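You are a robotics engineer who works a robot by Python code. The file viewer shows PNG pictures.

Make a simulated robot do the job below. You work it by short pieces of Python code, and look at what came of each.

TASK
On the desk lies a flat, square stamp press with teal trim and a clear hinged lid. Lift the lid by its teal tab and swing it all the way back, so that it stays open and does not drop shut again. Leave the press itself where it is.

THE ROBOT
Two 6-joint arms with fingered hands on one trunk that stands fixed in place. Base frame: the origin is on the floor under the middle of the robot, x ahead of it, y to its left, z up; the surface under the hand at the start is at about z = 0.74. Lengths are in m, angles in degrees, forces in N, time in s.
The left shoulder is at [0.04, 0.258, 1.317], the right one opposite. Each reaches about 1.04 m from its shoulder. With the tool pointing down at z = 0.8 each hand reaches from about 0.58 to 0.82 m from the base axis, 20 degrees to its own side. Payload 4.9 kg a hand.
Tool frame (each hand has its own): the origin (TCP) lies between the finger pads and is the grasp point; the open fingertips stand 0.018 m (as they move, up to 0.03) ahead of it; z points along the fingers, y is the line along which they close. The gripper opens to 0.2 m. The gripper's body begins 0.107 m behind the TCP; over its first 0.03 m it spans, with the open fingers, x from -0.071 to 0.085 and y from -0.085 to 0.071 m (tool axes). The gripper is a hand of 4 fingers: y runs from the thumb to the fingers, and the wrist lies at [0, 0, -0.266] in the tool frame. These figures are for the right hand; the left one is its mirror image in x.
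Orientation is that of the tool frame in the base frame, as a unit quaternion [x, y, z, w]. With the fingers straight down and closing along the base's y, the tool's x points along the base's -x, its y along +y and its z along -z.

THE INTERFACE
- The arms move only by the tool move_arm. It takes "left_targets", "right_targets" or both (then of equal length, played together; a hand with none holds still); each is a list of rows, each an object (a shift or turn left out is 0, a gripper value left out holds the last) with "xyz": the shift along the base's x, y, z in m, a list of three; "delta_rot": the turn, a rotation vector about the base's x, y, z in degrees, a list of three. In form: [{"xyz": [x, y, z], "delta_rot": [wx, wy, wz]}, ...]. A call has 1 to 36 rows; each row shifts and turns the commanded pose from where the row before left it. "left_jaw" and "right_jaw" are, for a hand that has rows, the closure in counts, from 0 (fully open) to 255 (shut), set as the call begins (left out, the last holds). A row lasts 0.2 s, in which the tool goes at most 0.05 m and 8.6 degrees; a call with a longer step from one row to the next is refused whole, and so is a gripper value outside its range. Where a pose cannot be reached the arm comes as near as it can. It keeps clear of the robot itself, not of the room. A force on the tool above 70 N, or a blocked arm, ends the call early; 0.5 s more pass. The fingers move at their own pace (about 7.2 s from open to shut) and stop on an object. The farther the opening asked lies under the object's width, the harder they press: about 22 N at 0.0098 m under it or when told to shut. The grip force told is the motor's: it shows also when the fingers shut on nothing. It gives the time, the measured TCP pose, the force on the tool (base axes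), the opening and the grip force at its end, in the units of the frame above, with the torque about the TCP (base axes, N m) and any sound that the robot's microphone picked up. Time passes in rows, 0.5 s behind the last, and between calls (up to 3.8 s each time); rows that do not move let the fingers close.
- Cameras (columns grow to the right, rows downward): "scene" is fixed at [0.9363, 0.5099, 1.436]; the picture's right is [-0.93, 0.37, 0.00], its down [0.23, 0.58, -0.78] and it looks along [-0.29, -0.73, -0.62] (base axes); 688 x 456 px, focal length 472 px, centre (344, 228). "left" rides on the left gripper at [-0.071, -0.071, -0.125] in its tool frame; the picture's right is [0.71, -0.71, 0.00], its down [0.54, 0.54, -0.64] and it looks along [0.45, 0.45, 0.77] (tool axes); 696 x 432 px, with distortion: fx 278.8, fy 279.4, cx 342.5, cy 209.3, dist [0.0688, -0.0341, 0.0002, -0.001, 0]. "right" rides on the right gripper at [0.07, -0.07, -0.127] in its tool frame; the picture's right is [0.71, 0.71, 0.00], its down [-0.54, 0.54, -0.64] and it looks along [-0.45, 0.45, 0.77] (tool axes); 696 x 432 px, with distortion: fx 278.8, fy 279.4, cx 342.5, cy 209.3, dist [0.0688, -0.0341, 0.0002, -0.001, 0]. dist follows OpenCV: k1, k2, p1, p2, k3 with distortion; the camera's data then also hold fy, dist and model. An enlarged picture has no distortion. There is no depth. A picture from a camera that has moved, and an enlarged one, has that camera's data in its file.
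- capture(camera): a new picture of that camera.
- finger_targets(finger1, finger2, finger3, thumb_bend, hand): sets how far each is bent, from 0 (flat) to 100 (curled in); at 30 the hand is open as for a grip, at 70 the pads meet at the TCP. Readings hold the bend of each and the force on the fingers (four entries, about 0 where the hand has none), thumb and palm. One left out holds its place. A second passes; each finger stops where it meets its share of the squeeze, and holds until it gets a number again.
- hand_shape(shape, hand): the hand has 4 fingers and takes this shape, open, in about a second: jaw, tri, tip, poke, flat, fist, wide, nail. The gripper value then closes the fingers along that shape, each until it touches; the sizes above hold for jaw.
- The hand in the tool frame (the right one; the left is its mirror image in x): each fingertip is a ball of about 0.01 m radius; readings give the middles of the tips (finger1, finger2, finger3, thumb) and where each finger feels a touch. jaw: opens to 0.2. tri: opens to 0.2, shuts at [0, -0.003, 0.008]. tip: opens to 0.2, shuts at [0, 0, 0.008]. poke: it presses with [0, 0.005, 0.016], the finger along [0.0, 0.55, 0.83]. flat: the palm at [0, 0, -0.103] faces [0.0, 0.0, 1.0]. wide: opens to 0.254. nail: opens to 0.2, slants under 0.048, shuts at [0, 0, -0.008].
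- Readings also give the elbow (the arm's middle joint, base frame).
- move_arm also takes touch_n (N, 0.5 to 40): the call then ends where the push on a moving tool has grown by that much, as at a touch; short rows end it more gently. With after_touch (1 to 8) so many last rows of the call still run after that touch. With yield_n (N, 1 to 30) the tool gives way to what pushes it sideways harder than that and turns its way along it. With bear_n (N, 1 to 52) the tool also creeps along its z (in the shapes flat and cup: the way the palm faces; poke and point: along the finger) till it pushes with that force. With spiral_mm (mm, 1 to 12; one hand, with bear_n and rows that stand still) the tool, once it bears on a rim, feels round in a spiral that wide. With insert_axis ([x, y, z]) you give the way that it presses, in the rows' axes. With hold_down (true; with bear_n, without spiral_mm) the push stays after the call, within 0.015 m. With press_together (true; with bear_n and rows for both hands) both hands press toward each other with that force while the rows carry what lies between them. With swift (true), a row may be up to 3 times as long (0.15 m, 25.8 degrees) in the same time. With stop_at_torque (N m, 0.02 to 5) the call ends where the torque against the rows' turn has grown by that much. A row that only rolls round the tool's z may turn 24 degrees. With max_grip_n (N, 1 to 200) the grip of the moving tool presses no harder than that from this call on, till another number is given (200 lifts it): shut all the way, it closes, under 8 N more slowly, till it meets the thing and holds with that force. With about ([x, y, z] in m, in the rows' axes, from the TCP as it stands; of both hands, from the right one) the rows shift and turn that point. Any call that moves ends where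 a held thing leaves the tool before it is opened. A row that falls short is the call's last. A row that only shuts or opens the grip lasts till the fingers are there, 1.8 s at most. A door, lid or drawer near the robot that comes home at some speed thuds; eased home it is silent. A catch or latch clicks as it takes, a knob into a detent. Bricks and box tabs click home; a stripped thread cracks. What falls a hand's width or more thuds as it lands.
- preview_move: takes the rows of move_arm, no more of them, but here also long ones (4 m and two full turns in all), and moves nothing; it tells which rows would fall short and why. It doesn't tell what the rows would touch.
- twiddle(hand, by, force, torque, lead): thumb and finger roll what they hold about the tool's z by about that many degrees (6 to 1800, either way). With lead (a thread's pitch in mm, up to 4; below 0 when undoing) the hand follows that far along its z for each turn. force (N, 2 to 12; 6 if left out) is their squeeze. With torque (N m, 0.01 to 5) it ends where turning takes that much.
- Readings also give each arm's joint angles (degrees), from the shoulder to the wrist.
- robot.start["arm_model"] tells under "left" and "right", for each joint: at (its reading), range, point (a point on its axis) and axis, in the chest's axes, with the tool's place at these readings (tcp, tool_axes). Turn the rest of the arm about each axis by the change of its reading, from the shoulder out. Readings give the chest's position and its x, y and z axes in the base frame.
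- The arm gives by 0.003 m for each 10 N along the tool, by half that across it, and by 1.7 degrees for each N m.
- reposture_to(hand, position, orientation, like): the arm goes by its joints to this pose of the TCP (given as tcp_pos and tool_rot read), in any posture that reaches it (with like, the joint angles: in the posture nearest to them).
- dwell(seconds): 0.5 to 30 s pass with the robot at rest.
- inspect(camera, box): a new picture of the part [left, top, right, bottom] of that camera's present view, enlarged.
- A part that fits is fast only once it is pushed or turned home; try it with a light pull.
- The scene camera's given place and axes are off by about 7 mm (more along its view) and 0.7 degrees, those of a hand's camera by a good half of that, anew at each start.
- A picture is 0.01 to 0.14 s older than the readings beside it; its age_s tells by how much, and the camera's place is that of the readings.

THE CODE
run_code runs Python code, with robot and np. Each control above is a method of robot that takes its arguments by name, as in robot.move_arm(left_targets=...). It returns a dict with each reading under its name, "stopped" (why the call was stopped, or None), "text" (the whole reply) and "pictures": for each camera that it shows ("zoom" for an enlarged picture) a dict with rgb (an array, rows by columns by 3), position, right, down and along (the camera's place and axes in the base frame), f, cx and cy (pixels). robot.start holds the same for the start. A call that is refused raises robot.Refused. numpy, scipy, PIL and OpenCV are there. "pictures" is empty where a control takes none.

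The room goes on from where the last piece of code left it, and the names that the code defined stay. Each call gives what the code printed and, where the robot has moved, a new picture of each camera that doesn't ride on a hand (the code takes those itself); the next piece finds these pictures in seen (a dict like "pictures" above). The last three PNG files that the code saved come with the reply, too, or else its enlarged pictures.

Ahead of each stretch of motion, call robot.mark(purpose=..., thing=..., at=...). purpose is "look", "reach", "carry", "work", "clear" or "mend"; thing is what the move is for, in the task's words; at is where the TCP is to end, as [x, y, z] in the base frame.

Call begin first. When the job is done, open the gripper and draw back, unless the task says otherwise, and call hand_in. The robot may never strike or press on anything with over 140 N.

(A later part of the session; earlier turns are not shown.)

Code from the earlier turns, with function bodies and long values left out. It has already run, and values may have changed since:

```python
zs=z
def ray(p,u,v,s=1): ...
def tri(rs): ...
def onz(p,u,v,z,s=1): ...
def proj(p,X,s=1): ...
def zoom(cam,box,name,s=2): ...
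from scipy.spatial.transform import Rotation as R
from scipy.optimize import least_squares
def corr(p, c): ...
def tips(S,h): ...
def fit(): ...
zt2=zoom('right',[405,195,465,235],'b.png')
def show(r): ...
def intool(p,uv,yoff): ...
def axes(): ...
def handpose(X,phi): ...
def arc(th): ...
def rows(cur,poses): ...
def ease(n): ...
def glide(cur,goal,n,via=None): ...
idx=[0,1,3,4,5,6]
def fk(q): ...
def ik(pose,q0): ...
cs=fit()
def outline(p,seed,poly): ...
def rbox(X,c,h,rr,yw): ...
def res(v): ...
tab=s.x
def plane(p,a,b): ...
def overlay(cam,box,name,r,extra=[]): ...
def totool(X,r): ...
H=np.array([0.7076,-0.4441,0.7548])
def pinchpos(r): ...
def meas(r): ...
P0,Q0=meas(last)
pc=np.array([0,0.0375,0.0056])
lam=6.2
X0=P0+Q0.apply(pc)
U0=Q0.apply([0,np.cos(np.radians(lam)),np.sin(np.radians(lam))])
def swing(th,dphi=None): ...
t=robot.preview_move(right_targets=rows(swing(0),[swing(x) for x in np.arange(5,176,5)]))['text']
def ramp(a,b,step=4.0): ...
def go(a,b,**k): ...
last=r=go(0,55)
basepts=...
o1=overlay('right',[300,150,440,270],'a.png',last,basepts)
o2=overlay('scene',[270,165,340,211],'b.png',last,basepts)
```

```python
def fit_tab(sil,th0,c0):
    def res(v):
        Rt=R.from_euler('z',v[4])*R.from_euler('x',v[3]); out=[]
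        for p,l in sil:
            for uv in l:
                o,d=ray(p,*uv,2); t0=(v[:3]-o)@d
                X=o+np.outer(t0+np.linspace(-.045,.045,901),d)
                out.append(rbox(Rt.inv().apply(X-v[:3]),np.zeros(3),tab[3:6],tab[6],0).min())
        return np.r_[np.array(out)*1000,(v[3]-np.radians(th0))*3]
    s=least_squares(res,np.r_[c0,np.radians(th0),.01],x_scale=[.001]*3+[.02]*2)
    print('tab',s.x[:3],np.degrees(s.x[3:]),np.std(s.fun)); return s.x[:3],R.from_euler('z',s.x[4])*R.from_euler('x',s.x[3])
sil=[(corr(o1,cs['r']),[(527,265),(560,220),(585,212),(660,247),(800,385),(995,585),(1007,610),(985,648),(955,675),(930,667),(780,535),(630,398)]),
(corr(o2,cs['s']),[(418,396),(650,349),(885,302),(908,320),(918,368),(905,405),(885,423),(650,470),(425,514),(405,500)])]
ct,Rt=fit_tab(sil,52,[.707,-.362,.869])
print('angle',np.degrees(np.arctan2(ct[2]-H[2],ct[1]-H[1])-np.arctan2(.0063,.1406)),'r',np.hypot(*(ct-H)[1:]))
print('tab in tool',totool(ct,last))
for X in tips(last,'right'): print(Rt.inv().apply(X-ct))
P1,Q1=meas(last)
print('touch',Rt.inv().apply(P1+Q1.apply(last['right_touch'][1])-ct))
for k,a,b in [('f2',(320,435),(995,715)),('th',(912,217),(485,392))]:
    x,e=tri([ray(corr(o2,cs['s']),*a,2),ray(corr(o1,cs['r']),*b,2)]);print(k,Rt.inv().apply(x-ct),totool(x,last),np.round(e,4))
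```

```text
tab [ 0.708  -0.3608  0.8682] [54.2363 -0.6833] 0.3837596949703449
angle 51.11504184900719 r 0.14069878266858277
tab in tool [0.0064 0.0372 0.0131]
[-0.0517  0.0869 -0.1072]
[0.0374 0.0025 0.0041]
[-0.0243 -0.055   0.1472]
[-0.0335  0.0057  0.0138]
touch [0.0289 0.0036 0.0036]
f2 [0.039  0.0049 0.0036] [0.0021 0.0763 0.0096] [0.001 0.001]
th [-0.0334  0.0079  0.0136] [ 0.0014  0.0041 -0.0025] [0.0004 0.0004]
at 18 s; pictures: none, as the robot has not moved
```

```python
robot.mark(purpose='mend',thing='pinch on the teal tab',at=last['right_tcp_pos'])
r=robot.finger_targets(thumb_bend=71.5,hand='right'); show(r); last=r
for X in tips(last,'right'): print(Rt.inv().apply(X-ct))
def tabpts(ct,Rt): return [ct+Rt.apply([sx*.029,.0069,sz*.0044]) for sx in(-1,1) for sz in(-1,1)]
o1=overlay('right',[300,150,440,270],'a.png',last,tabpts(ct,Rt))
o2=overlay('scene',[270,165,340,211],'b.png',last,tabpts(ct,Rt))
```

```text
stopped None t 18.8
  right_tcp_pos [0.6711, -0.3687, 0.88]
  right_tool_rot [0.675, 0.735, -0.021, 0.06]
  right_wrist_force [0.9, 0.3, -0.1]
  right_mean force [1.27, 0.61, -0.18]
  right_torque [0.02, -0.03, 0.03]
  right_width 0.1317
  right_finger_force 0.4
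  right_shape fingers
  right_bend [0.0, 44.0, 0.0, 69.0]
  right_finger forces [0.1, 1.6, 0.0, 0.1, 0.0, 0.1]
  right_fingertips [[0.1464, -0.0004, -0.013], [-0.0002, 0.0738, 0.0112], [-0.1461, 0.0005, -0.0128], [0.0008, -0.0063, 0.0048]]
  right_touch [None, [0.001, 0.0651, 0.0104], None, None]
  right_joint angles [34.0, 9.5, 0.0, 77.1, 53.8, -137.2, 42.7]
  right_elbow [0.2721, -0.319, 1.0289]
[-0.0517  0.0867 -0.1073]
[0.0372 0.0022 0.0046]
[-0.0235 -0.0547  0.1471]
[-0.0429  0.0003  0.011 ]
at 19 s; pictures: scene, a.png, b.png
```

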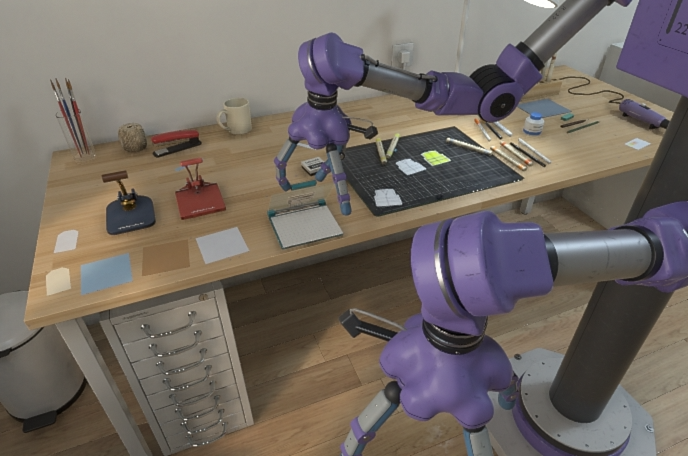

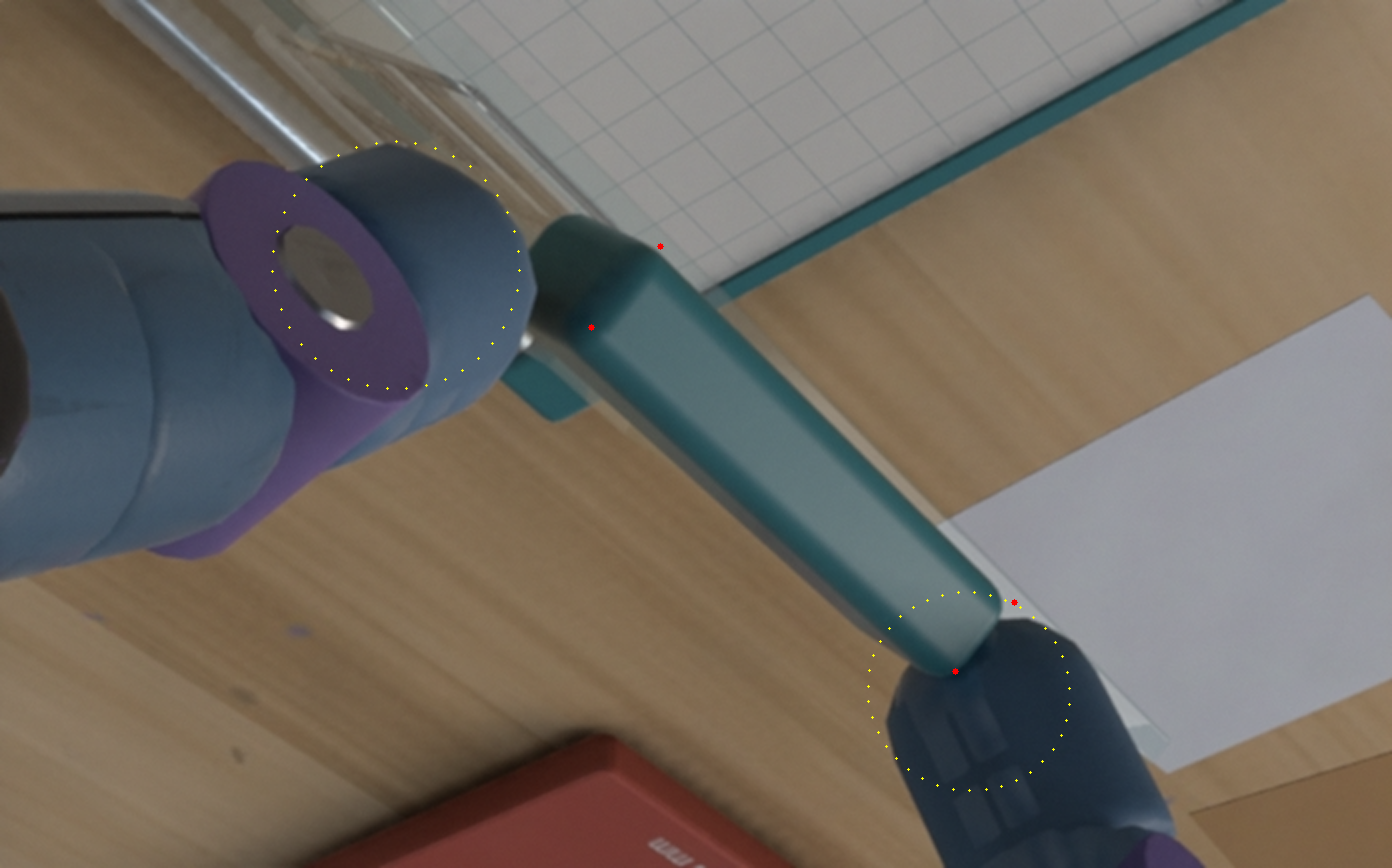

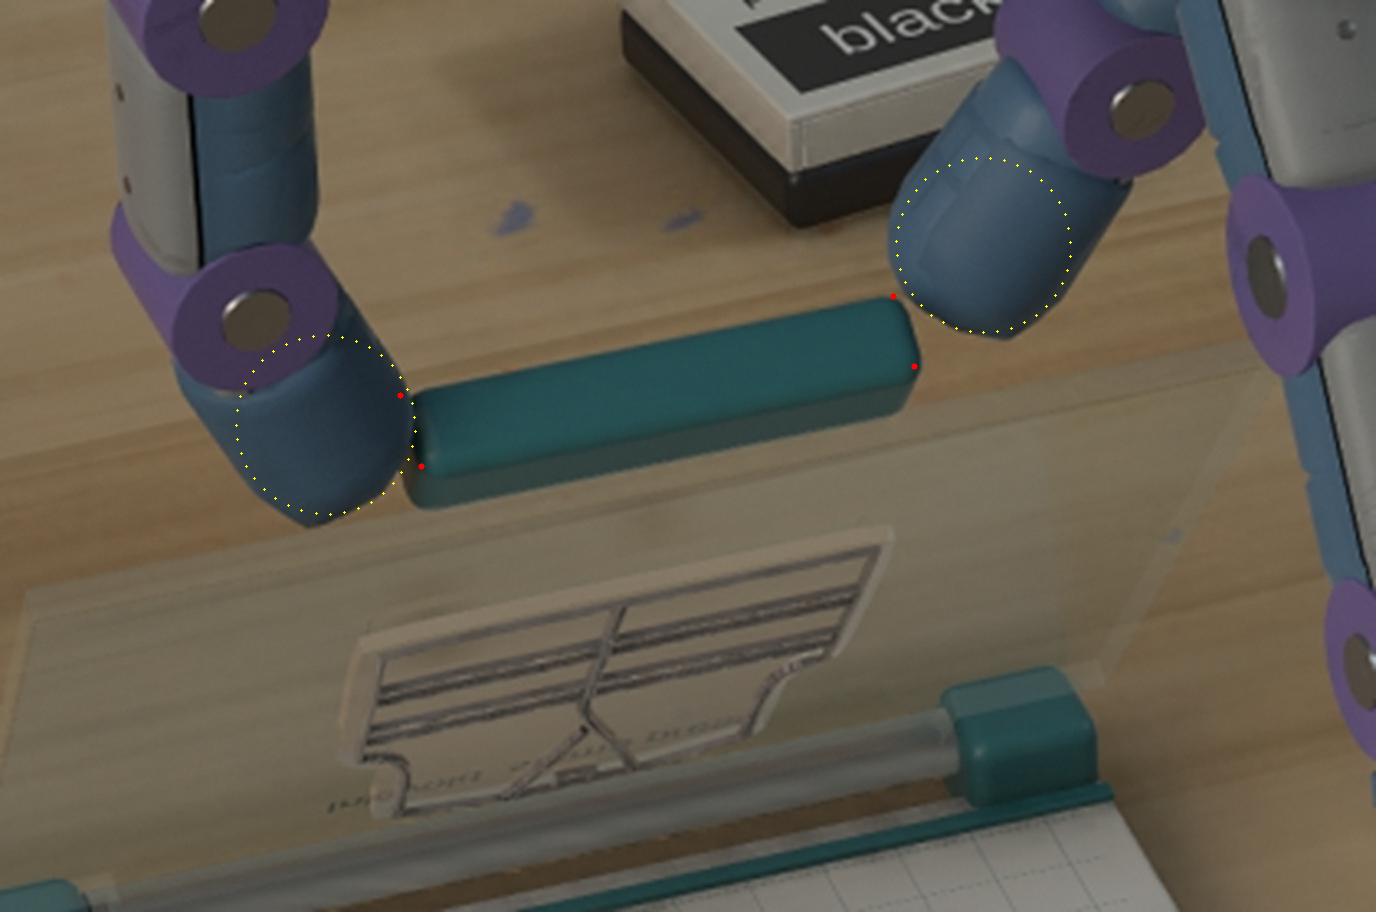

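```python
P1,Q1=meas(last)
piv=P1+Q1.apply([0.001,0.0651,0.0104])
th_now=P1+Q1.apply([0.0004,-0.0063,0.0048]); th_goal=ct+Rt.apply([-0.0432,0.0046,-0.0009])
v1=th_now-piv; v2=th_goal-piv
axr=np.cross(v1,v2); ang=np.arctan2(np.linalg.norm(axr),v1@v2); rv=axr/np.linalg.norm(axr)*ang
print(np.degrees(rv),Rt.inv().apply(th_now-ct))
rvt=Rt.inv().apply(rv)
poses=[]
for s in ease(8):
    D=R.from_rotvec(Rt.apply([rvt[0]*s,rvt[1]*s,rvt[2]*min(1,1.4*s)]))
    poses.append((piv+D.apply(P1-piv)+np.array([-0.002,0,0])*min(1,np.sqrt(s)*1.3),D*Q1))
t=robot.preview_move(right_targets=rows((P1,Q1),poses))['text'];print(t); assert 'every row' in t
robot.mark(purpose='mend',thing='pinch on the teal tab',at=[float(v) for v in poses[-1][0]])
r=robot.move_arm(right_targets=rows((P1,Q1),poses)); show(r); last=r
print('err',meas(r)[0]-poses[-1][0])
for X in tips(last,'right'): print(Rt.inv().apply(X-ct))
o1=overlay('right',[300,150,440,270],'a.png',last,tabpts(ct,Rt))
o2=overlay('scene',[270,165,340,211],'b.png',last,tabpts(ct,Rt))
```

```text
[ -0.043   -2.8043 -10.0486] [-0.0428  0.0001  0.0113]
every row is in reach
right fingertips at the last pose, as now bent (base frame): [[0.682, -0.212, 0.873], [0.743, -0.366, 0.874], [0.653, -0.501, 0.907], [0.663, -0.358, 0.872]]
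stopped None t 20.6
  right_tcp_pos [0.6686, -0.3585, 0.8757]
  right_tool_rot [0.738, 0.67, -0.011, 0.076]
  right_wrist_force [0.2, 0.7, 0.2]
  right_torque [-0.01, 0.0, 0.02]
  right_width 0.1324
  right_finger_force 0.0
  right_shape fingers
  right_bend [0.0, 46.0, 0.0, 70.0]
  right_finger forces [0.0, 0.0, 0.0, 0.0, 0.0, 0.0]
  right_fingertips [[0.1464, -0.0004, -0.013], [0.0, 0.0683, 0.0095], [-0.1461, 0.0005, -0.0128], [0.0004, -0.0083, 0.0072]]
  right_joint angles [32.3, 8.0, 0.0, 79.4, 50.6, -135.6, 52.3]
  right_elbow [0.2672, -0.3103, 1.0234]
err [-0.0003 -0.0013 -0.0011]
[-0.0279  0.0891 -0.1185]
[0.0291 0.0011 0.0067]
[-0.0532 -0.0521  0.1364]
[-0.047   0.0008 -0.0018]
at 21 s; pictures: scene, a.png, b.png
```

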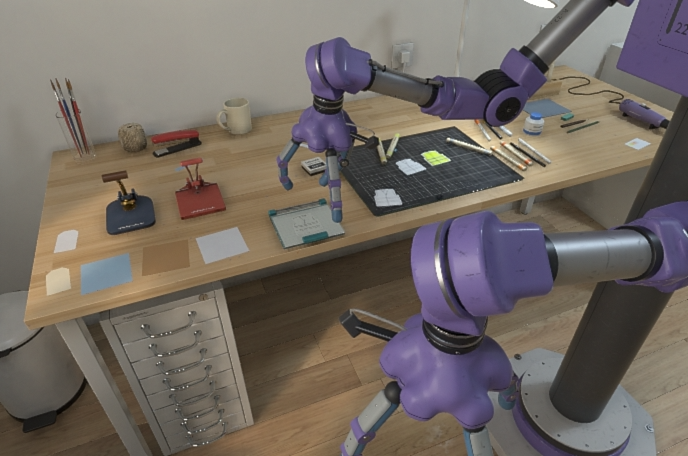

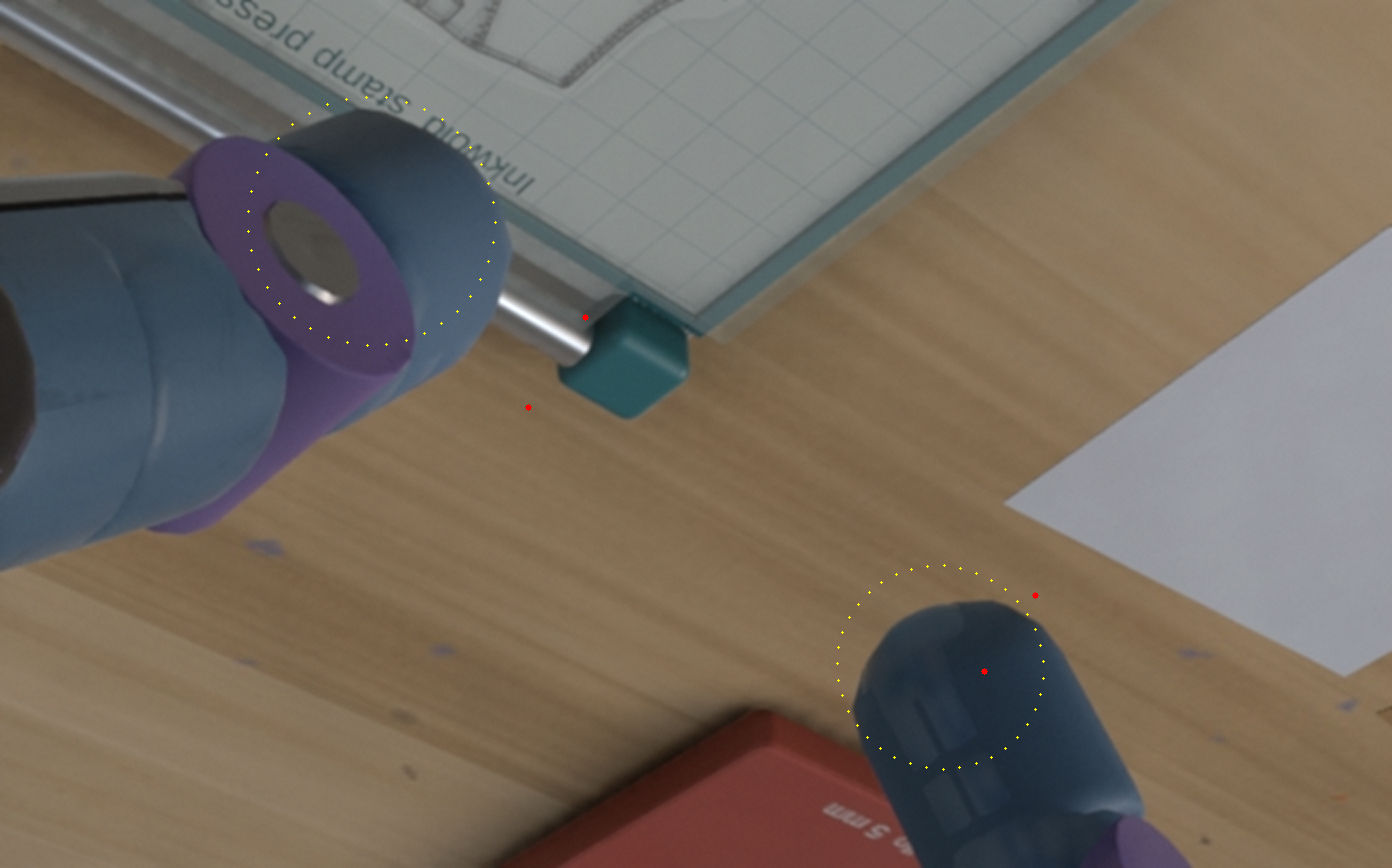

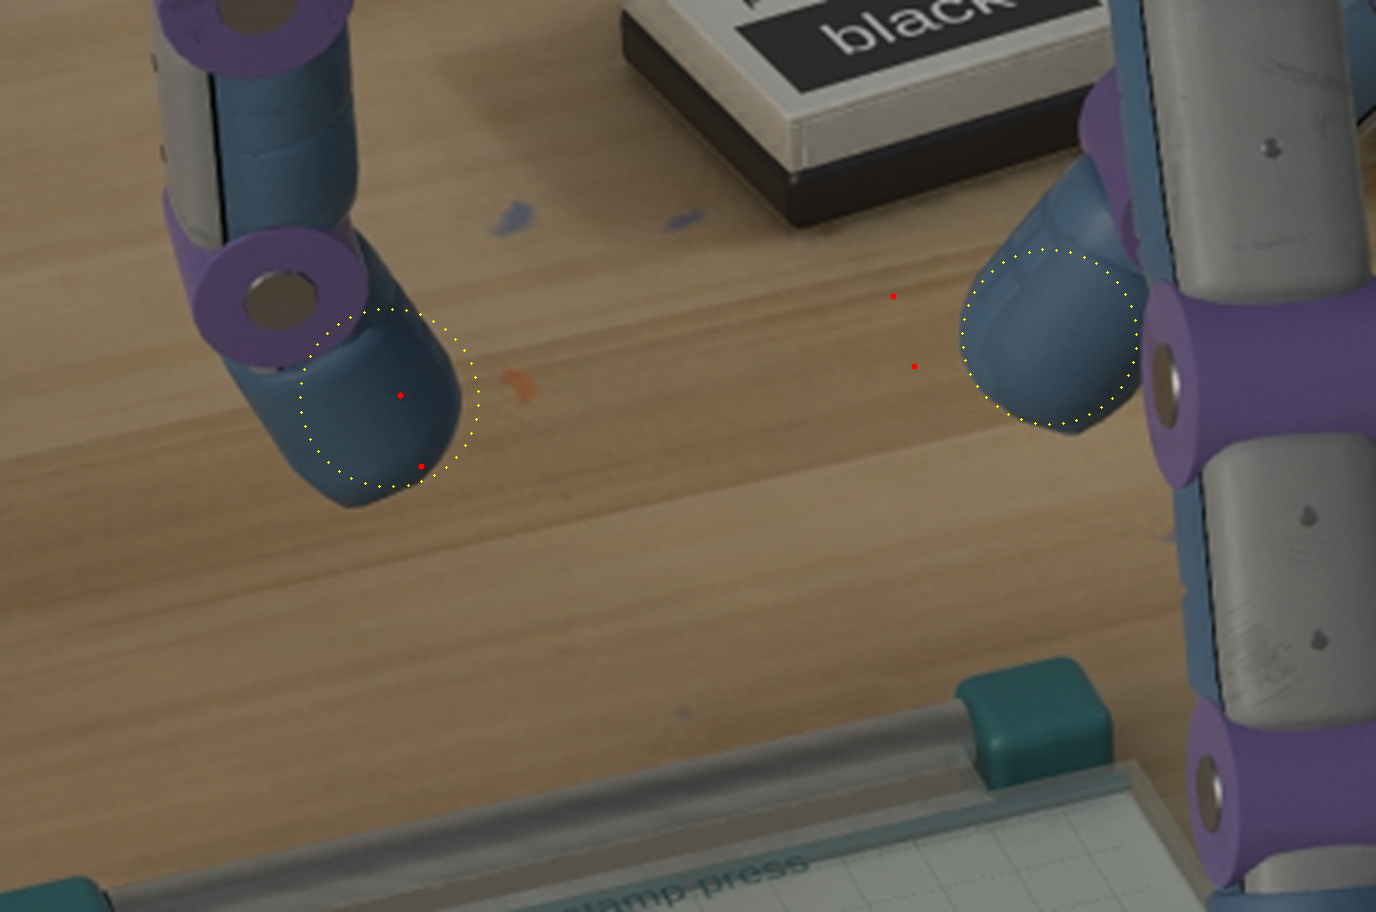

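```python
print(last['text'][-400:])
def overlay2(cam,box,name,extra): return overlay(cam,box,name,last,extra)
zsn=overlay2('scene',[250,180,360,260],'a.png',basepts)
zrn=overlay2('right',[220,0,480,210],'b.png',basepts)
```

```text
s: [[0.1464, -0.0004, -0.013], [0.0, 0.0683, 0.0095], [-0.1461, 0.0005, -0.0128], [0.0004, -0.0083, 0.0072]]
right_joint angles: [32.3, 8.0, 0.0, 79.4, 50.6, -135.6, 52.3]
right_elbow: [0.2672, -0.3103, 1.0234]
right joints allow a turn about the tool's z of: [120.0, -220.0]
chest position: [-0.0004, 0.0002, 1.3172]
chest axes: [[1.0, 0.0, 0.0], [0.0, 1.0, -0.0001], [0.0, 0.0001, 1.0]]
heard: thud
at 21 s; pictures: a.png, b.png
```

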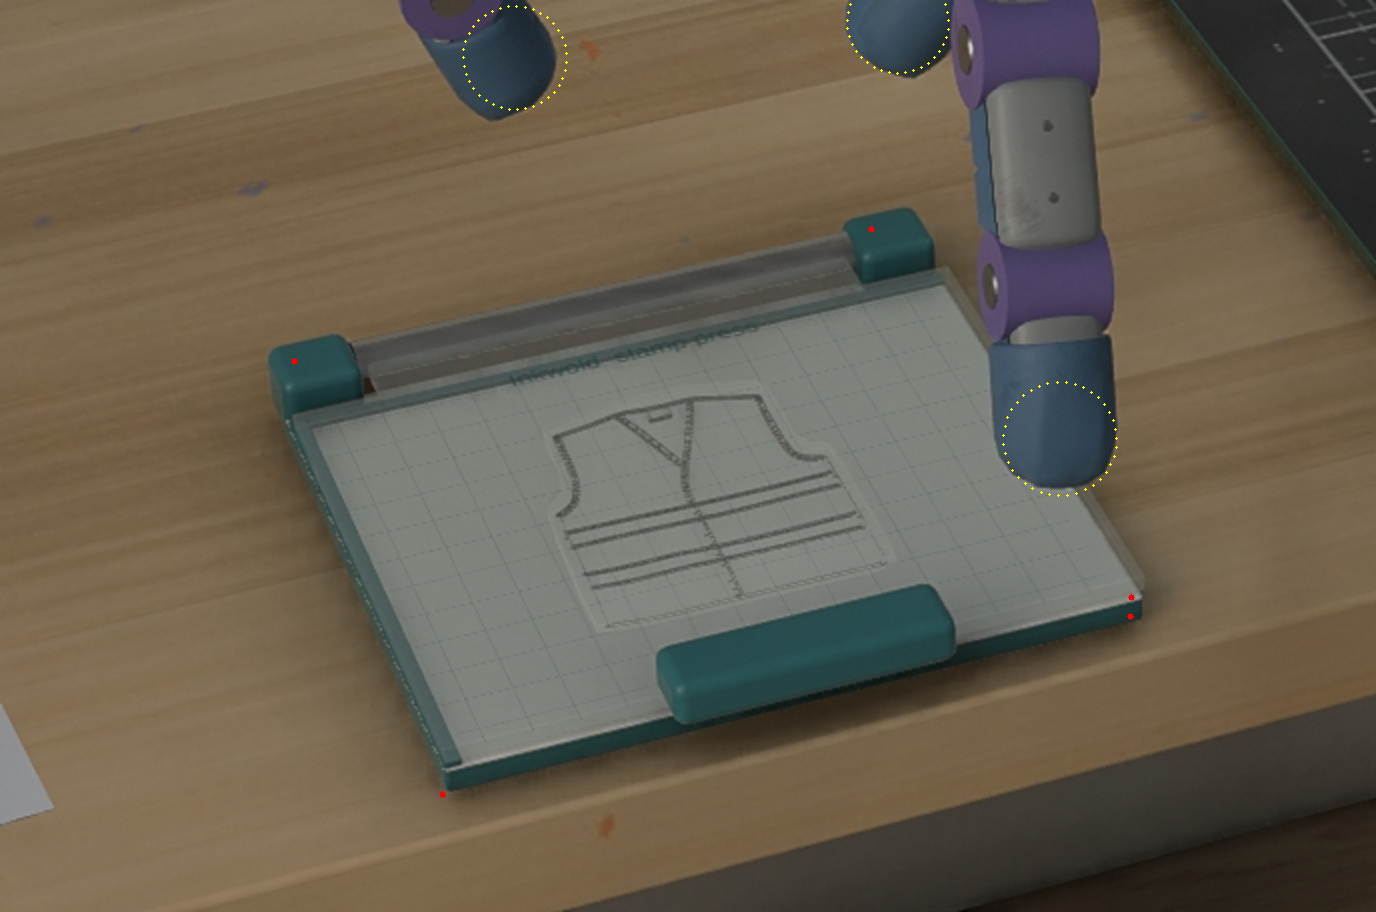

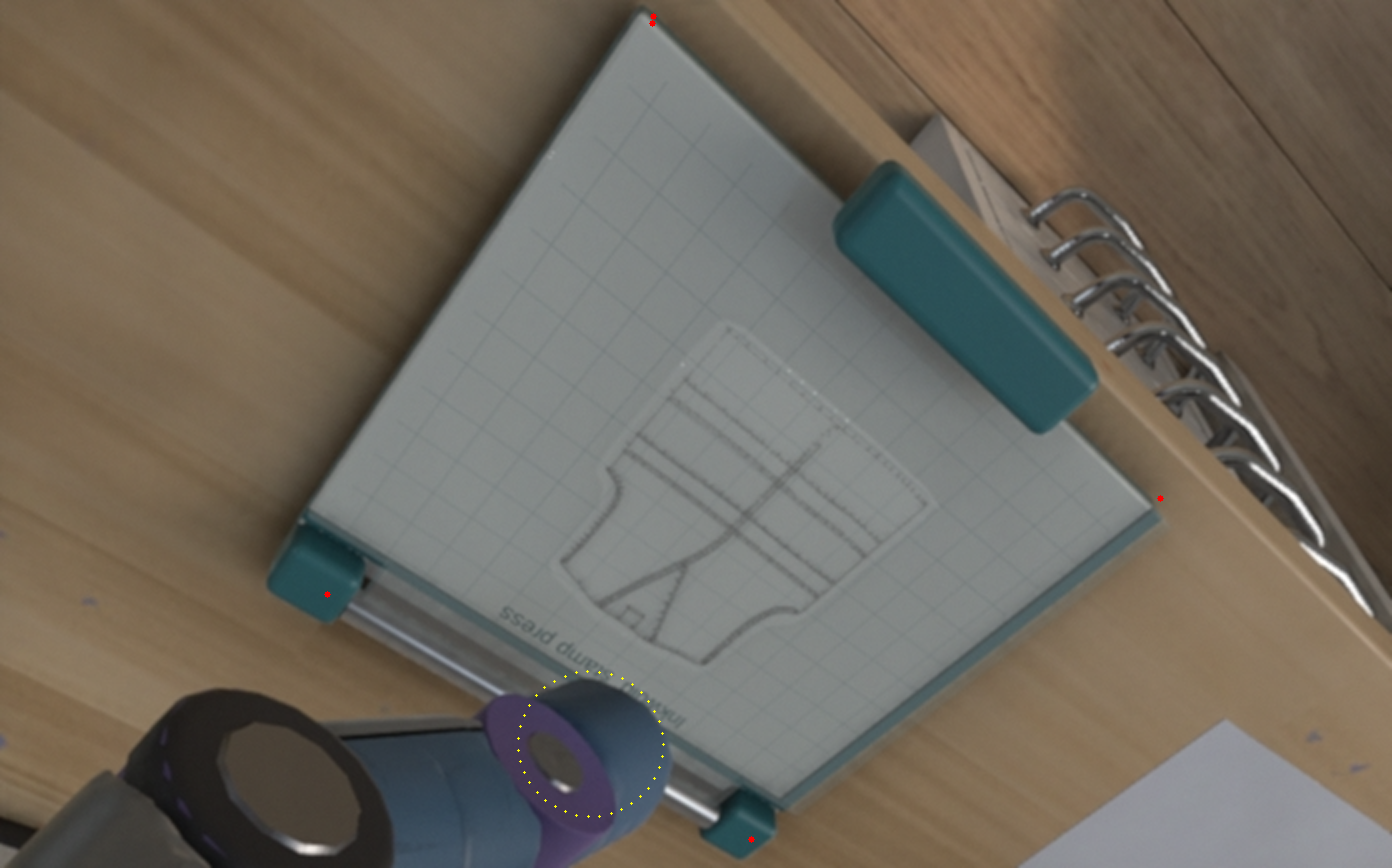

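```python
def show(r):
    print('stopped',r['stopped'],'t',r['t'], [l for l in r['text'].splitlines() if 'heard' in l])
    for k in r:
        if k.startswith('right_'): print(' ',k,r[k])
zc=corr(zs,cs['s'])
old=[((542,440),.750),((745,398),.750),((597,630),.750),((877,566),.750),((1132,598),.7487),((446,768),.7507)]
new=[(555,436),(759,395),(607,627),(887,563),(1142,597),(454,763)]
A=np.array([onz(zc,*uv,z,2) for uv,z in old]);B=np.array([onz(zc,*uv,z,2) for uv,(_,z) in zip(new,old)])
a_=(A-A.mean(0))[:,:2];b_=(B-B.mean(0))[:,:2]
dy=np.arctan2((a_[:,0]*b_[:,1]-a_[:,1]*b_[:,0]).sum(),(a_*b_).sum()); Dz=R.from_euler('z',dy)
mv=lambda X: B.mean(0)+Dz.apply(X-A.mean(0))
print(np.degrees(dy),B.mean(0)-A.mean(0),'tab',mv(tab[:3]),'H',mv(H))
for a,b in (((555,436),(703,663)),((759,395),(562,563)),((607,627),(927,505)),((887,563),(727,328))):
    print(tri([ray(zc,*a,2),ray(corr(zrn,cs['r']),*b,2)]))
# desk edge: silhouette from above, highlight from the front
for uv in ((848,835),(1140,470)): pass
print('edge highlight',[onz(zc,*uv,.7412,2) for uv in ((300,862),(800,744),(1300,624))])
print('edge highlight hand',[onz(corr(zrn,cs['r']),*uv,.7412,2) for uv in ((722,0),(1210,485),(1380,657))])
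print('edge from behind',[onz(corr(zt2,cs['r']),*uv,.7412,2) for uv in ((340,866),(440,700))])
print('tab front',[ (mv(tab[:3])+[0,.0077,0]) ])
Hn=mv(H)+np.array([0,-0.0003,-0.001]); yaw=np.radians(1.15)+dy; print(Hn,np.degrees(yaw))
RT,NT=0.1406,0.0063
def lidpt(th,r,n,a_=0):   # tab coordinates in mm
    a,f,u=axes(); t=np.radians(th)
    return Hn+a*a_/1e3+(RT+r/1e3)*(np.cos(t)*f+np.sin(t)*u)+(NT+n/1e3)*(-np.sin(t)*f+np.cos(t)*u)
def tolid(X,th):
    a,f,u=axes(); t=np.radians(th); d=X-Hn
    return 1e3*np.array([d@a,d@(np.cos(t)*f+np.sin(t)*u)-RT,d@(-np.sin(t)*f+np.cos(t)*u)-NT])
def ori(phi,lean=0,yw=0):
    a,f,u=axes()
    return R.from_rotvec(a*np.radians(phi-90))*R.from_rotvec(-f*np.radians(lean))*R.from_rotvec(u*np.radians(yw))*R.from_matrix(np.stack([-a,f,-u],1))
def place(X,tl,Q): return X-Q.apply(tl),Q
Lt=np.array([0,.027,.008]);Ut=np.array([0,-.018,.008])
pre=place(lidpt(0,22,12),Lt,ori(60))
cur=meas(last)
app=glide(cur,pre,20,via=[0.68,-0.31,0.86])
key=[place(lidpt(0,21,-12),Lt,ori(60)),place(lidpt(0,13,-12),Lt,ori(60)),place(lidpt(20,9,-15),Lt,ori(60)),place(lidpt(40,6,-15),Lt,ori(62)),place(lidpt(65,5,-15),Lt,ori(84)),place(lidpt(90,5,-15),Lt,ori(103)),
place(lidpt(115,-3,15),Ut,ori(103,3,-4)),place(lidpt(140,1,18),Ut,ori(99,4,-8)),place(lidpt(155,5,18),Ut,ori(95,4,-10)),place(lidpt(171,11,16.5),Ut,ori(91,4.5,-10)),place(lidpt(171,24,18.5),Ut,ori(89,5,-10))]
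print(robot.preview_move(right_targets=rows(cur,app+key))['text'])
q=np.array(last['right_joint angles'])[idx]
for ps in app[3::4]+key:
    q,e=ik(ps,q); print(ps[0],q.round(),round(e,4))
print(max(np.linalg.norm(x['delta_rot']) for x in rows(cur,app)))
print('lowest splayed tip',[(np.round(min((p+Q.apply([s*.146,0,-.013]) for s in(1,-1)),key=lambda v:v[2]),3)) for p,Q in app[::2]])
```

```text
-0.5480611617470472 [-0.0024 -0.0002  0.    ] tab [ 0.7029 -0.3037  0.7611] H [ 0.7043 -0.4443  0.7548]
(array([ 0.7259, -0.4082,  0.7498]), [np.float64(0.00033617992245745844), np.float64(0.00033617992245757455)])
(array([ 0.6806, -0.4066,  0.7497]), [np.float64(0.000677336530085167), np.float64(0.000677336530085177)])
(array([ 0.7349, -0.3414,  0.7496]), [np.float64(0.0007355064341029455), np.float64(0.0007355064341030646)])
(array([ 0.6741, -0.3408,  0.7489]), [np.float64(0.0004968043945737956), np.float64(0.0004968043945737823)])
edge highlight [array([ 0.8099, -0.3019,  0.7412]), array([ 0.7068, -0.2999,  0.7412]), array([ 0.5979, -0.2985,  0.7412])]
edge highlight hand [array([ 0.6388, -0.3019,  0.7412]), array([ 0.7863, -0.2997,  0.7412]), array([ 0.8646, -0.299 ,  0.7412])]
edge from behind [array([ 0.7752, -0.2979,  0.7412]), array([ 0.7511, -0.2982,  0.7412])]
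tab front [array([ 0.7029, -0.296 ,  0.7611])]
[ 0.7043 -0.4446  0.7538] 0.6019388382529528
right hand would fall short: row 30, 31 (row 30: the arm is stretched; short by 0.031 m and 3.0 degrees; no clear posture reaches the last pose from here; it does with the tool turned by [-5.0, -30.0, 0.0] degrees about the base axes)
right fingertips at the last pose, as now bent (base frame): [[0.564, -0.569, 0.765], [0.72, -0.525, 0.754], [0.851, -0.616, 0.791], [0.708, -0.601, 0.758]]
[ 0.6711 -0.3488  0.8719] [  34.    6.   76.   47. -136.   43.] 0.0
[ 0.678  -0.3293  0.8582] [  37.    1.   69.   37. -135.   18.] 0.0
[ 0.6882 -0.3124  0.8336] [  40.   -4.   59.   21. -127.  -13.] 0.0
[ 0.6982 -0.3036  0.806 ] [  41.   -7.   51.    7. -117.  -39.] 0.0
[ 0.7028 -0.3014  0.7925] [  41.   -8.   48.    1. -112.  -49.] 0.0
[ 0.7028 -0.3024  0.7685] [  42.   -7.   44.   -1. -108.  -49.] 0.0
[ 0.7029 -0.3104  0.7685] [  41.   -7.   44.   -0. -107.  -50.] 0.0
[ 0.703  -0.3204  0.8172] [  40.   -6.   53.    4. -116.  -50.] 0.0
[ 0.7033 -0.3468  0.8611] [  40.   -3.   60.   13. -125.  -50.] 0.0
[ 0.7038 -0.4012  0.8929] [  44.   11.   62.   53. -134.  -48.] 0.0
[ 0.7045 -0.464   0.9011] [  51.   23.   46.   74. -129.  -58.] 0.0
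[ 0.7058 -0.5064  0.8814] [  51.   26.   41.   71. -120.  -64.] 0.0
[ 0.7074 -0.5523  0.837 ] [  55.   27.   28.   58. -105.  -74.] 0.0
[ 0.7082 -0.5698  0.803 ] [ 63.  26.  10.  44. -89. -82.] 0.0002
[ 0.7082 -0.5803  0.7635] [ 60.  25.  10.  39. -81. -84.] 0.0063
[ 0.7083 -0.5932  0.763 ] [ 60.  25.  10.  37. -80. -85.] 0.0062
7.4328665677991
lowest splayed tip [array([ 0.681, -0.212,  0.871]), array([ 0.669, -0.206,  0.866]), array([ 0.649, -0.2  ,  0.857]), array([ 0.624, -0.198,  0.847]), array([ 0.597, -0.205,  0.836]), array([ 0.575, -0.22 ,  0.826]), array([ 0.561, -0.242,  0.818]), array([ 0.555, -0.265,  0.811]), array([ 0.555, -0.284,  0.807]), array([ 0.556, -0.295,  0.804])]
at 21 s; pictures: scene
```

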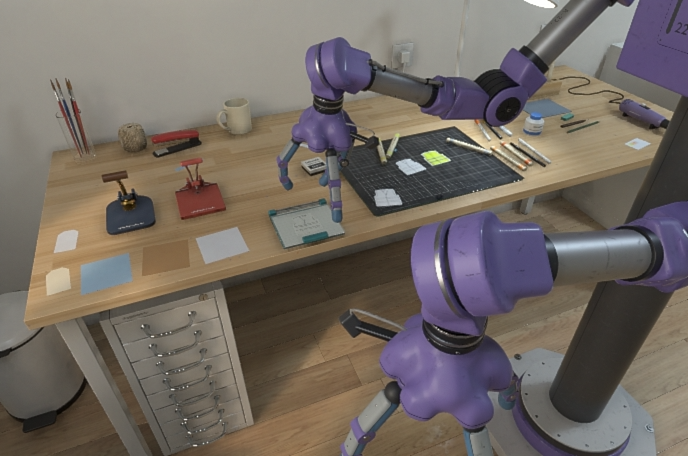

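```python
AO=-13
for uy in (-.018,-.027):
  for phi,lean,yw in ((89,6,-10),(86,6,-10),(84,5,-10),(89,8,-30),(86,7,-20),(92,12,-45),(90,10,-45)):
    Ut=np.array([0,uy,.008]); X=lidpt(171,23,18.5,AO); ps=place(X,Ut,ori(phi,lean,yw))
    q,e=ik(ps,np.array([51,26,41,61,-110,-64.]))
    print(uy,phi,lean,yw,q.round(),round(e,4),'ball',X,'near',ps[0]+ps[1].apply([.146,0,-.013]),'L',ps[0]+ps[1].apply([0,.146,-.013]))
```

```text
-0.018 89 6 -10 [ 51.  26.  25.  44. -88. -80.] 0.0 ball [ 0.693  -0.6102  0.7549] near [ 0.5505 -0.5685  0.7603] L [ 0.7175 -0.448   0.7759]
-0.018 86 6 -10 [ 48.  26.  30.  42. -89. -77.] 0.0 ball [ 0.693  -0.6102  0.7549] near [ 0.5505 -0.5683  0.7581] L [ 0.7174 -0.4471  0.7674]
-0.018 84 5 -10 [ 48.  25.  30.  39. -89. -76.] 0.0 ball [ 0.693  -0.6102  0.7549] near [ 0.5506 -0.5679  0.759 ] L [ 0.7179 -0.4469  0.7613]
-0.018 89 8 -30 [ 49.  27.  27.  45. -86. -60.] 0.0 ball [ 0.693  -0.6102  0.7549] near [ 0.5729 -0.5228  0.7578] L [ 0.7698 -0.4668  0.7846]
-0.018 86 7 -20 [ 47.  26.  31.  42. -88. -67.] 0.0 ball [ 0.693  -0.6102  0.7549] near [ 0.5597 -0.5446  0.7551] L [ 0.7445 -0.454   0.7718]
-0.018 92 12 -45 [ 46.  29.  31.  52. -85. -47.] 0.0 ball [ 0.693  -0.6102  0.7549] near [ 0.5989 -0.4953  0.7607] L [ 0.8009 -0.4947  0.8036]
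-0.018 90 10 -45 [ 48.  28.  29.  47. -85. -46.] 0.0 ball [ 0.693  -0.6102  0.7549] near [ 0.599  -0.4952  0.7599] L [ 0.8024 -0.4931  0.7957]
-0.027 89 6 -10 [ 50.  26.  28.  45. -89. -78.] 0.0 ball [ 0.693  -0.6102  0.7549] near [ 0.552  -0.5596  0.7603] L [ 0.7189 -0.4391  0.7759]
-0.027 86 6 -10 [ 47.  25.  32.  42. -90. -75.] 0.0 ball [ 0.693  -0.6102  0.7549] near [ 0.552  -0.5594  0.7576] L [ 0.7189 -0.4383  0.767 ]
-0.027 84 5 -10 [ 47.  24.  32.  39. -90. -74.] 0.0 ball [ 0.693  -0.6102  0.7549] near [ 0.5521 -0.5591  0.7582] L [ 0.7193 -0.438   0.7605]
-0.027 89 8 -30 [ 50.  26.  27.  45. -86. -59.] 0.0 ball [ 0.693  -0.6102  0.7549] near [ 0.5773 -0.5149  0.7583] L [ 0.7742 -0.459   0.7851]
-0.027 86 7 -20 [ 47.  25.  32.  42. -88. -66.] 0.0 ball [ 0.693  -0.6102  0.7549] near [ 0.5627 -0.5361  0.7549] L [ 0.7475 -0.4455  0.7715]
-0.027 92 12 -45 [ 47.  28.  30.  51. -85. -47.] 0.0 ball [ 0.693  -0.6102  0.7549] near [ 0.6051 -0.489   0.7622] L [ 0.807  -0.4883  0.8051]
-0.027 90 10 -45 [ 50.  27.  27.  46. -84. -46.] 0.0 ball [ 0.693  -0.6102  0.7549] near [ 0.6052 -0.4888  0.761 ] L [ 0.8086 -0.4866  0.7968]
at 21 s; pictures: none, as the robot has not moved
```

```python
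Lt=np.array([0,.027,.008])
pre=place(lidpt(0,22,4,AO),Lt,ori(60))
cur=meas(last)
app=glide(cur,pre,20,via=[0.675,-0.31,0.86])
t=robot.preview_move(right_targets=rows(cur,app))['text'];print(t); assert 'every row' in t
robot.mark(purpose='mend',thing='teal tab of the stamp press lid',at=[float(v) for v in pre[0]])
r=robot.move_arm(right_targets=rows(cur,app),right_jaw=212,max_grip_n=10); show(r); last=r; cmd=pre
print('err',meas(r)[0]-pre[0],np.degrees((meas(r)[1]*pre[1].inv()).as_rotvec()))
for X in tips(r,'right'): print(X,tolid(X,0))
def tabc(th): return [lidpt(th,7,sz*4.5,sx*29) for sx in(-1,1) for sz in(-1,1)]
o1=overlay('right',[260,120,460,290],'a.png',last,tabc(0))
o2=overlay('scene',[265,190,385,270],'b.png',last,tabc(0))
```

```text
every row is in reach
right fingertips at the last pose, as now bent (base frame): [[0.544, -0.296, 0.798], [0.689, -0.247, 0.742], [0.835, -0.293, 0.797], [0.69, -0.311, 0.784]]
stopped None t 25.1 []
  right_tcp_pos [0.6905, -0.3011, 0.7847]
  right_tool_rot [-0.006, 0.966, -0.257, 0.002]
  right_wrist_force [-0.5, -0.1, -0.5]
  right_torque [0.05, -0.01, -0.03]
  right_width 0.0337
  right_finger_force 0.1
  right_shape tip
  right_bend [0.0, 63.0, 0.0, 63.0]
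  right_finger forces [0.1, 0.1, 0.0, 0.0, 0.0, 0.0]
  right_fingertips [[0.1427, -0.0001, -0.0095], [0.0004, 0.0266, 0.008], [-0.1406, 0.0006, -0.0073], [-0.0006, -0.0252, 0.0082]]
  right_joint angles [37.8, -8.0, 0.0, 52.4, 1.1, -113.1, -49.6]
  right_elbow [0.2914, -0.2044, 1.0435]
err [0.0007 0.0004 0.0002] [ 0.2038 -0.0424  0.1218]
[ 0.5477 -0.2983  0.7929] [-154.9938    7.3676   32.7823]
[ 0.6899 -0.282   0.7645] [-12.7027  22.1439   4.4392]
[ 0.831  -0.2952  0.7908] [128.3083   7.4836  30.7465]
[ 0.6914 -0.327   0.7901] [-11.627  -22.9051  30.007 ]
at 25 s; pictures: scene, a.png, b.png
```

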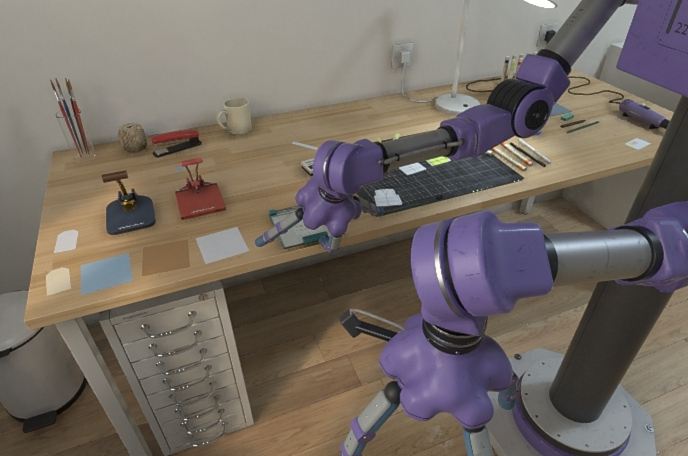

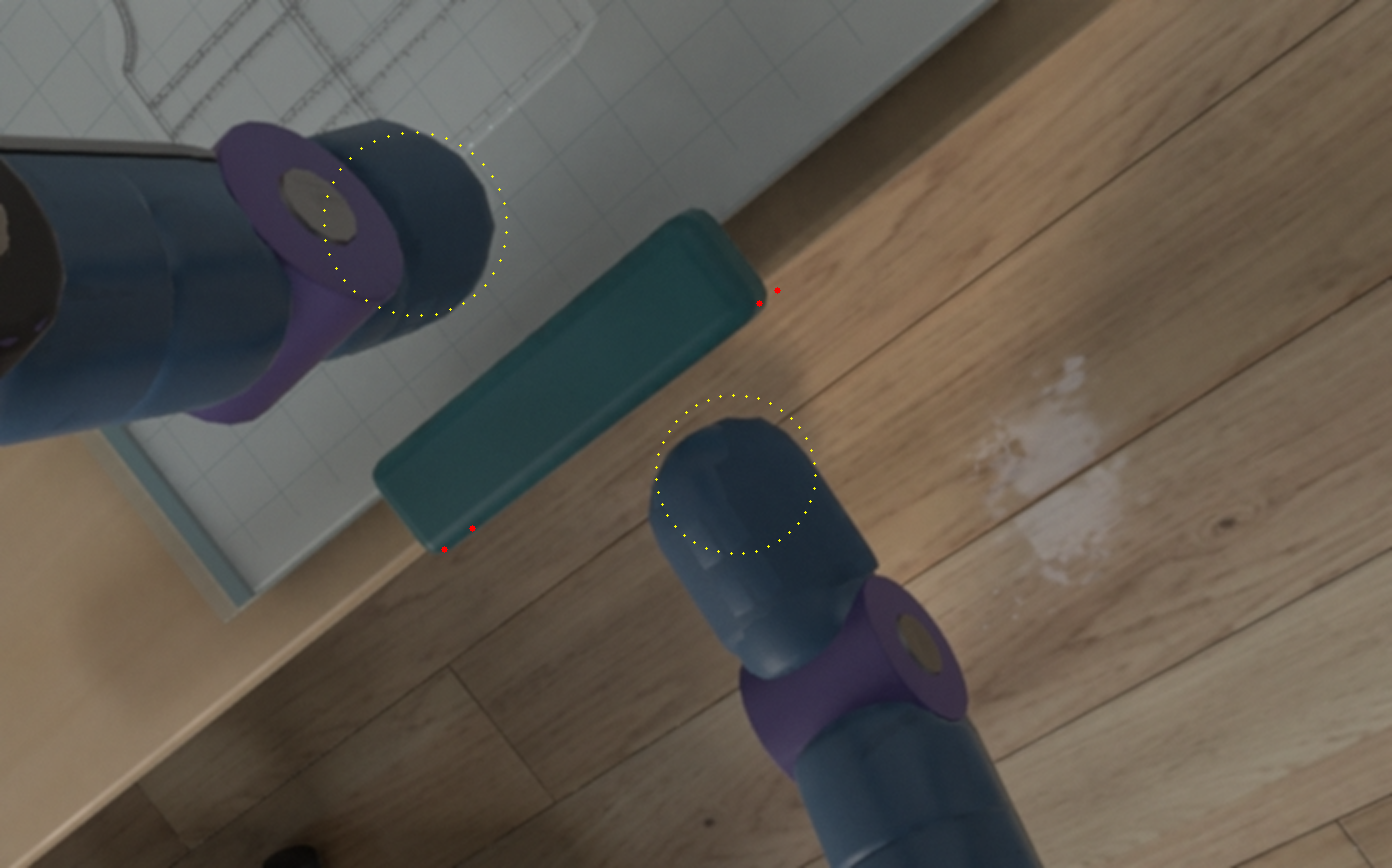

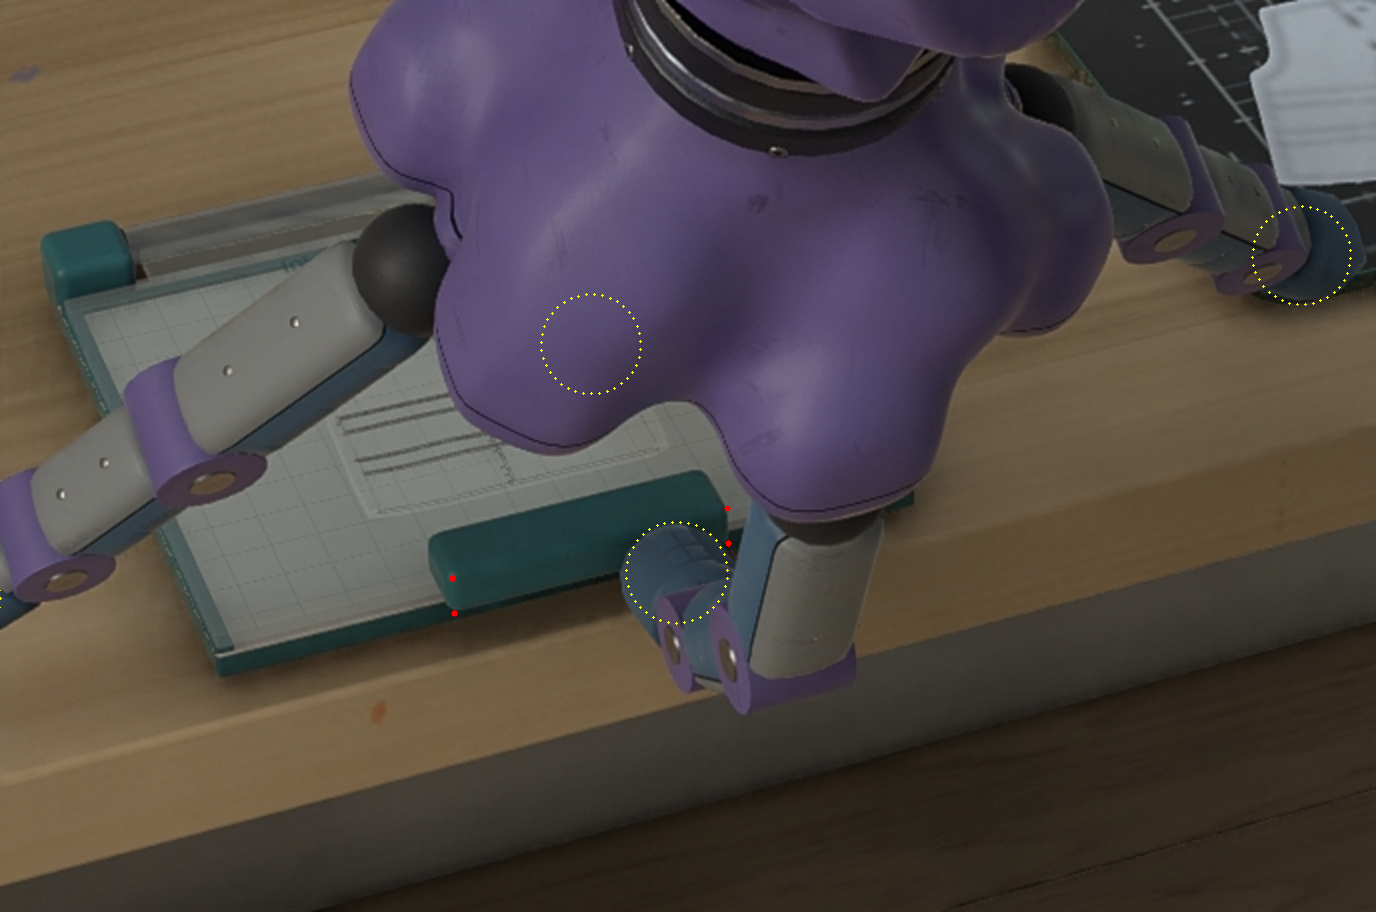

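```python
goal=place(lidpt(0,12.5,-12.8,AO),Lt,ori(60)); via=place(lidpt(0,22,-15.5,AO),Lt,ori(60))[0]
robot.mark(purpose='reach',thing='teal tab of the stamp press lid',at=[float(v) for v in goal[0]])
r=robot.move_arm(right_targets=rows(cmd,glide(cmd,goal,7,via=via)),touch_n=4); show(r); last=r; cmd=goal
print('err',meas(r)[0]-goal[0])
for X in tips(r,'right'): print(X,tolid(X,0))
def touches(r,th):
    P,Q=meas(r)
    for t in r.get('right_touch') or []:
        if t is not None: print('touch',P+Q.apply(t),tolid(P+Q.apply(t),th))
touches(r,0)
o1=overlay('right',[260,120,460,290],'a.png',last,tabc(0))
o2=overlay('scene',[265,190,385,270],'b.png',last,tabc(0))
```

```text
stopped None t 26.9 []
  right_tcp_pos [0.6888, -0.3093, 0.7699]
  right_tool_rot [-0.006, 0.966, -0.257, 0.001]
  right_wrist_force [-0.4, 0.0, -0.4]
  right_torque [0.03, 0.02, -0.04]
  right_width 0.0339
  right_finger_force 0.0
  right_shape tip
  right_bend [0.0, 63.0, 0.0, 63.0]
  right_finger forces [0.1, 0.6, 0.0, 0.0, 0.0, 0.1]
  right_fingertips [[0.1452, -0.0002, -0.0112], [0.0004, 0.0266, 0.008], [-0.1406, 0.0006, -0.0073], [-0.0006, -0.0252, 0.0082]]
  right_touch [None, [0.0, 0.018, 0.0073], None, None]
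  right_joint angles [37.7, -7.1, 0.0, 50.4, 0.3, -110.1, -50.3]
  right_elbow [0.2908, -0.2107, 1.0435]
err [-0.0011  0.0017  0.0022]
[ 0.5436 -0.3057  0.7799] [-159.261     0.0132   19.7861]
[ 0.6881 -0.2902  0.7497] [-14.5179  13.9626 -10.3598]
[ 0.8293 -0.3034  0.7758] [126.5361  -0.7704  15.6747]
[ 0.6897 -0.3352  0.7753] [-13.4159 -31.0872  15.2055]
touch [ 0.6886 -0.2973  0.7546] [-14.1008   6.848   -5.4794]
at 27 s; pictures: scene, a.png, b.png
```

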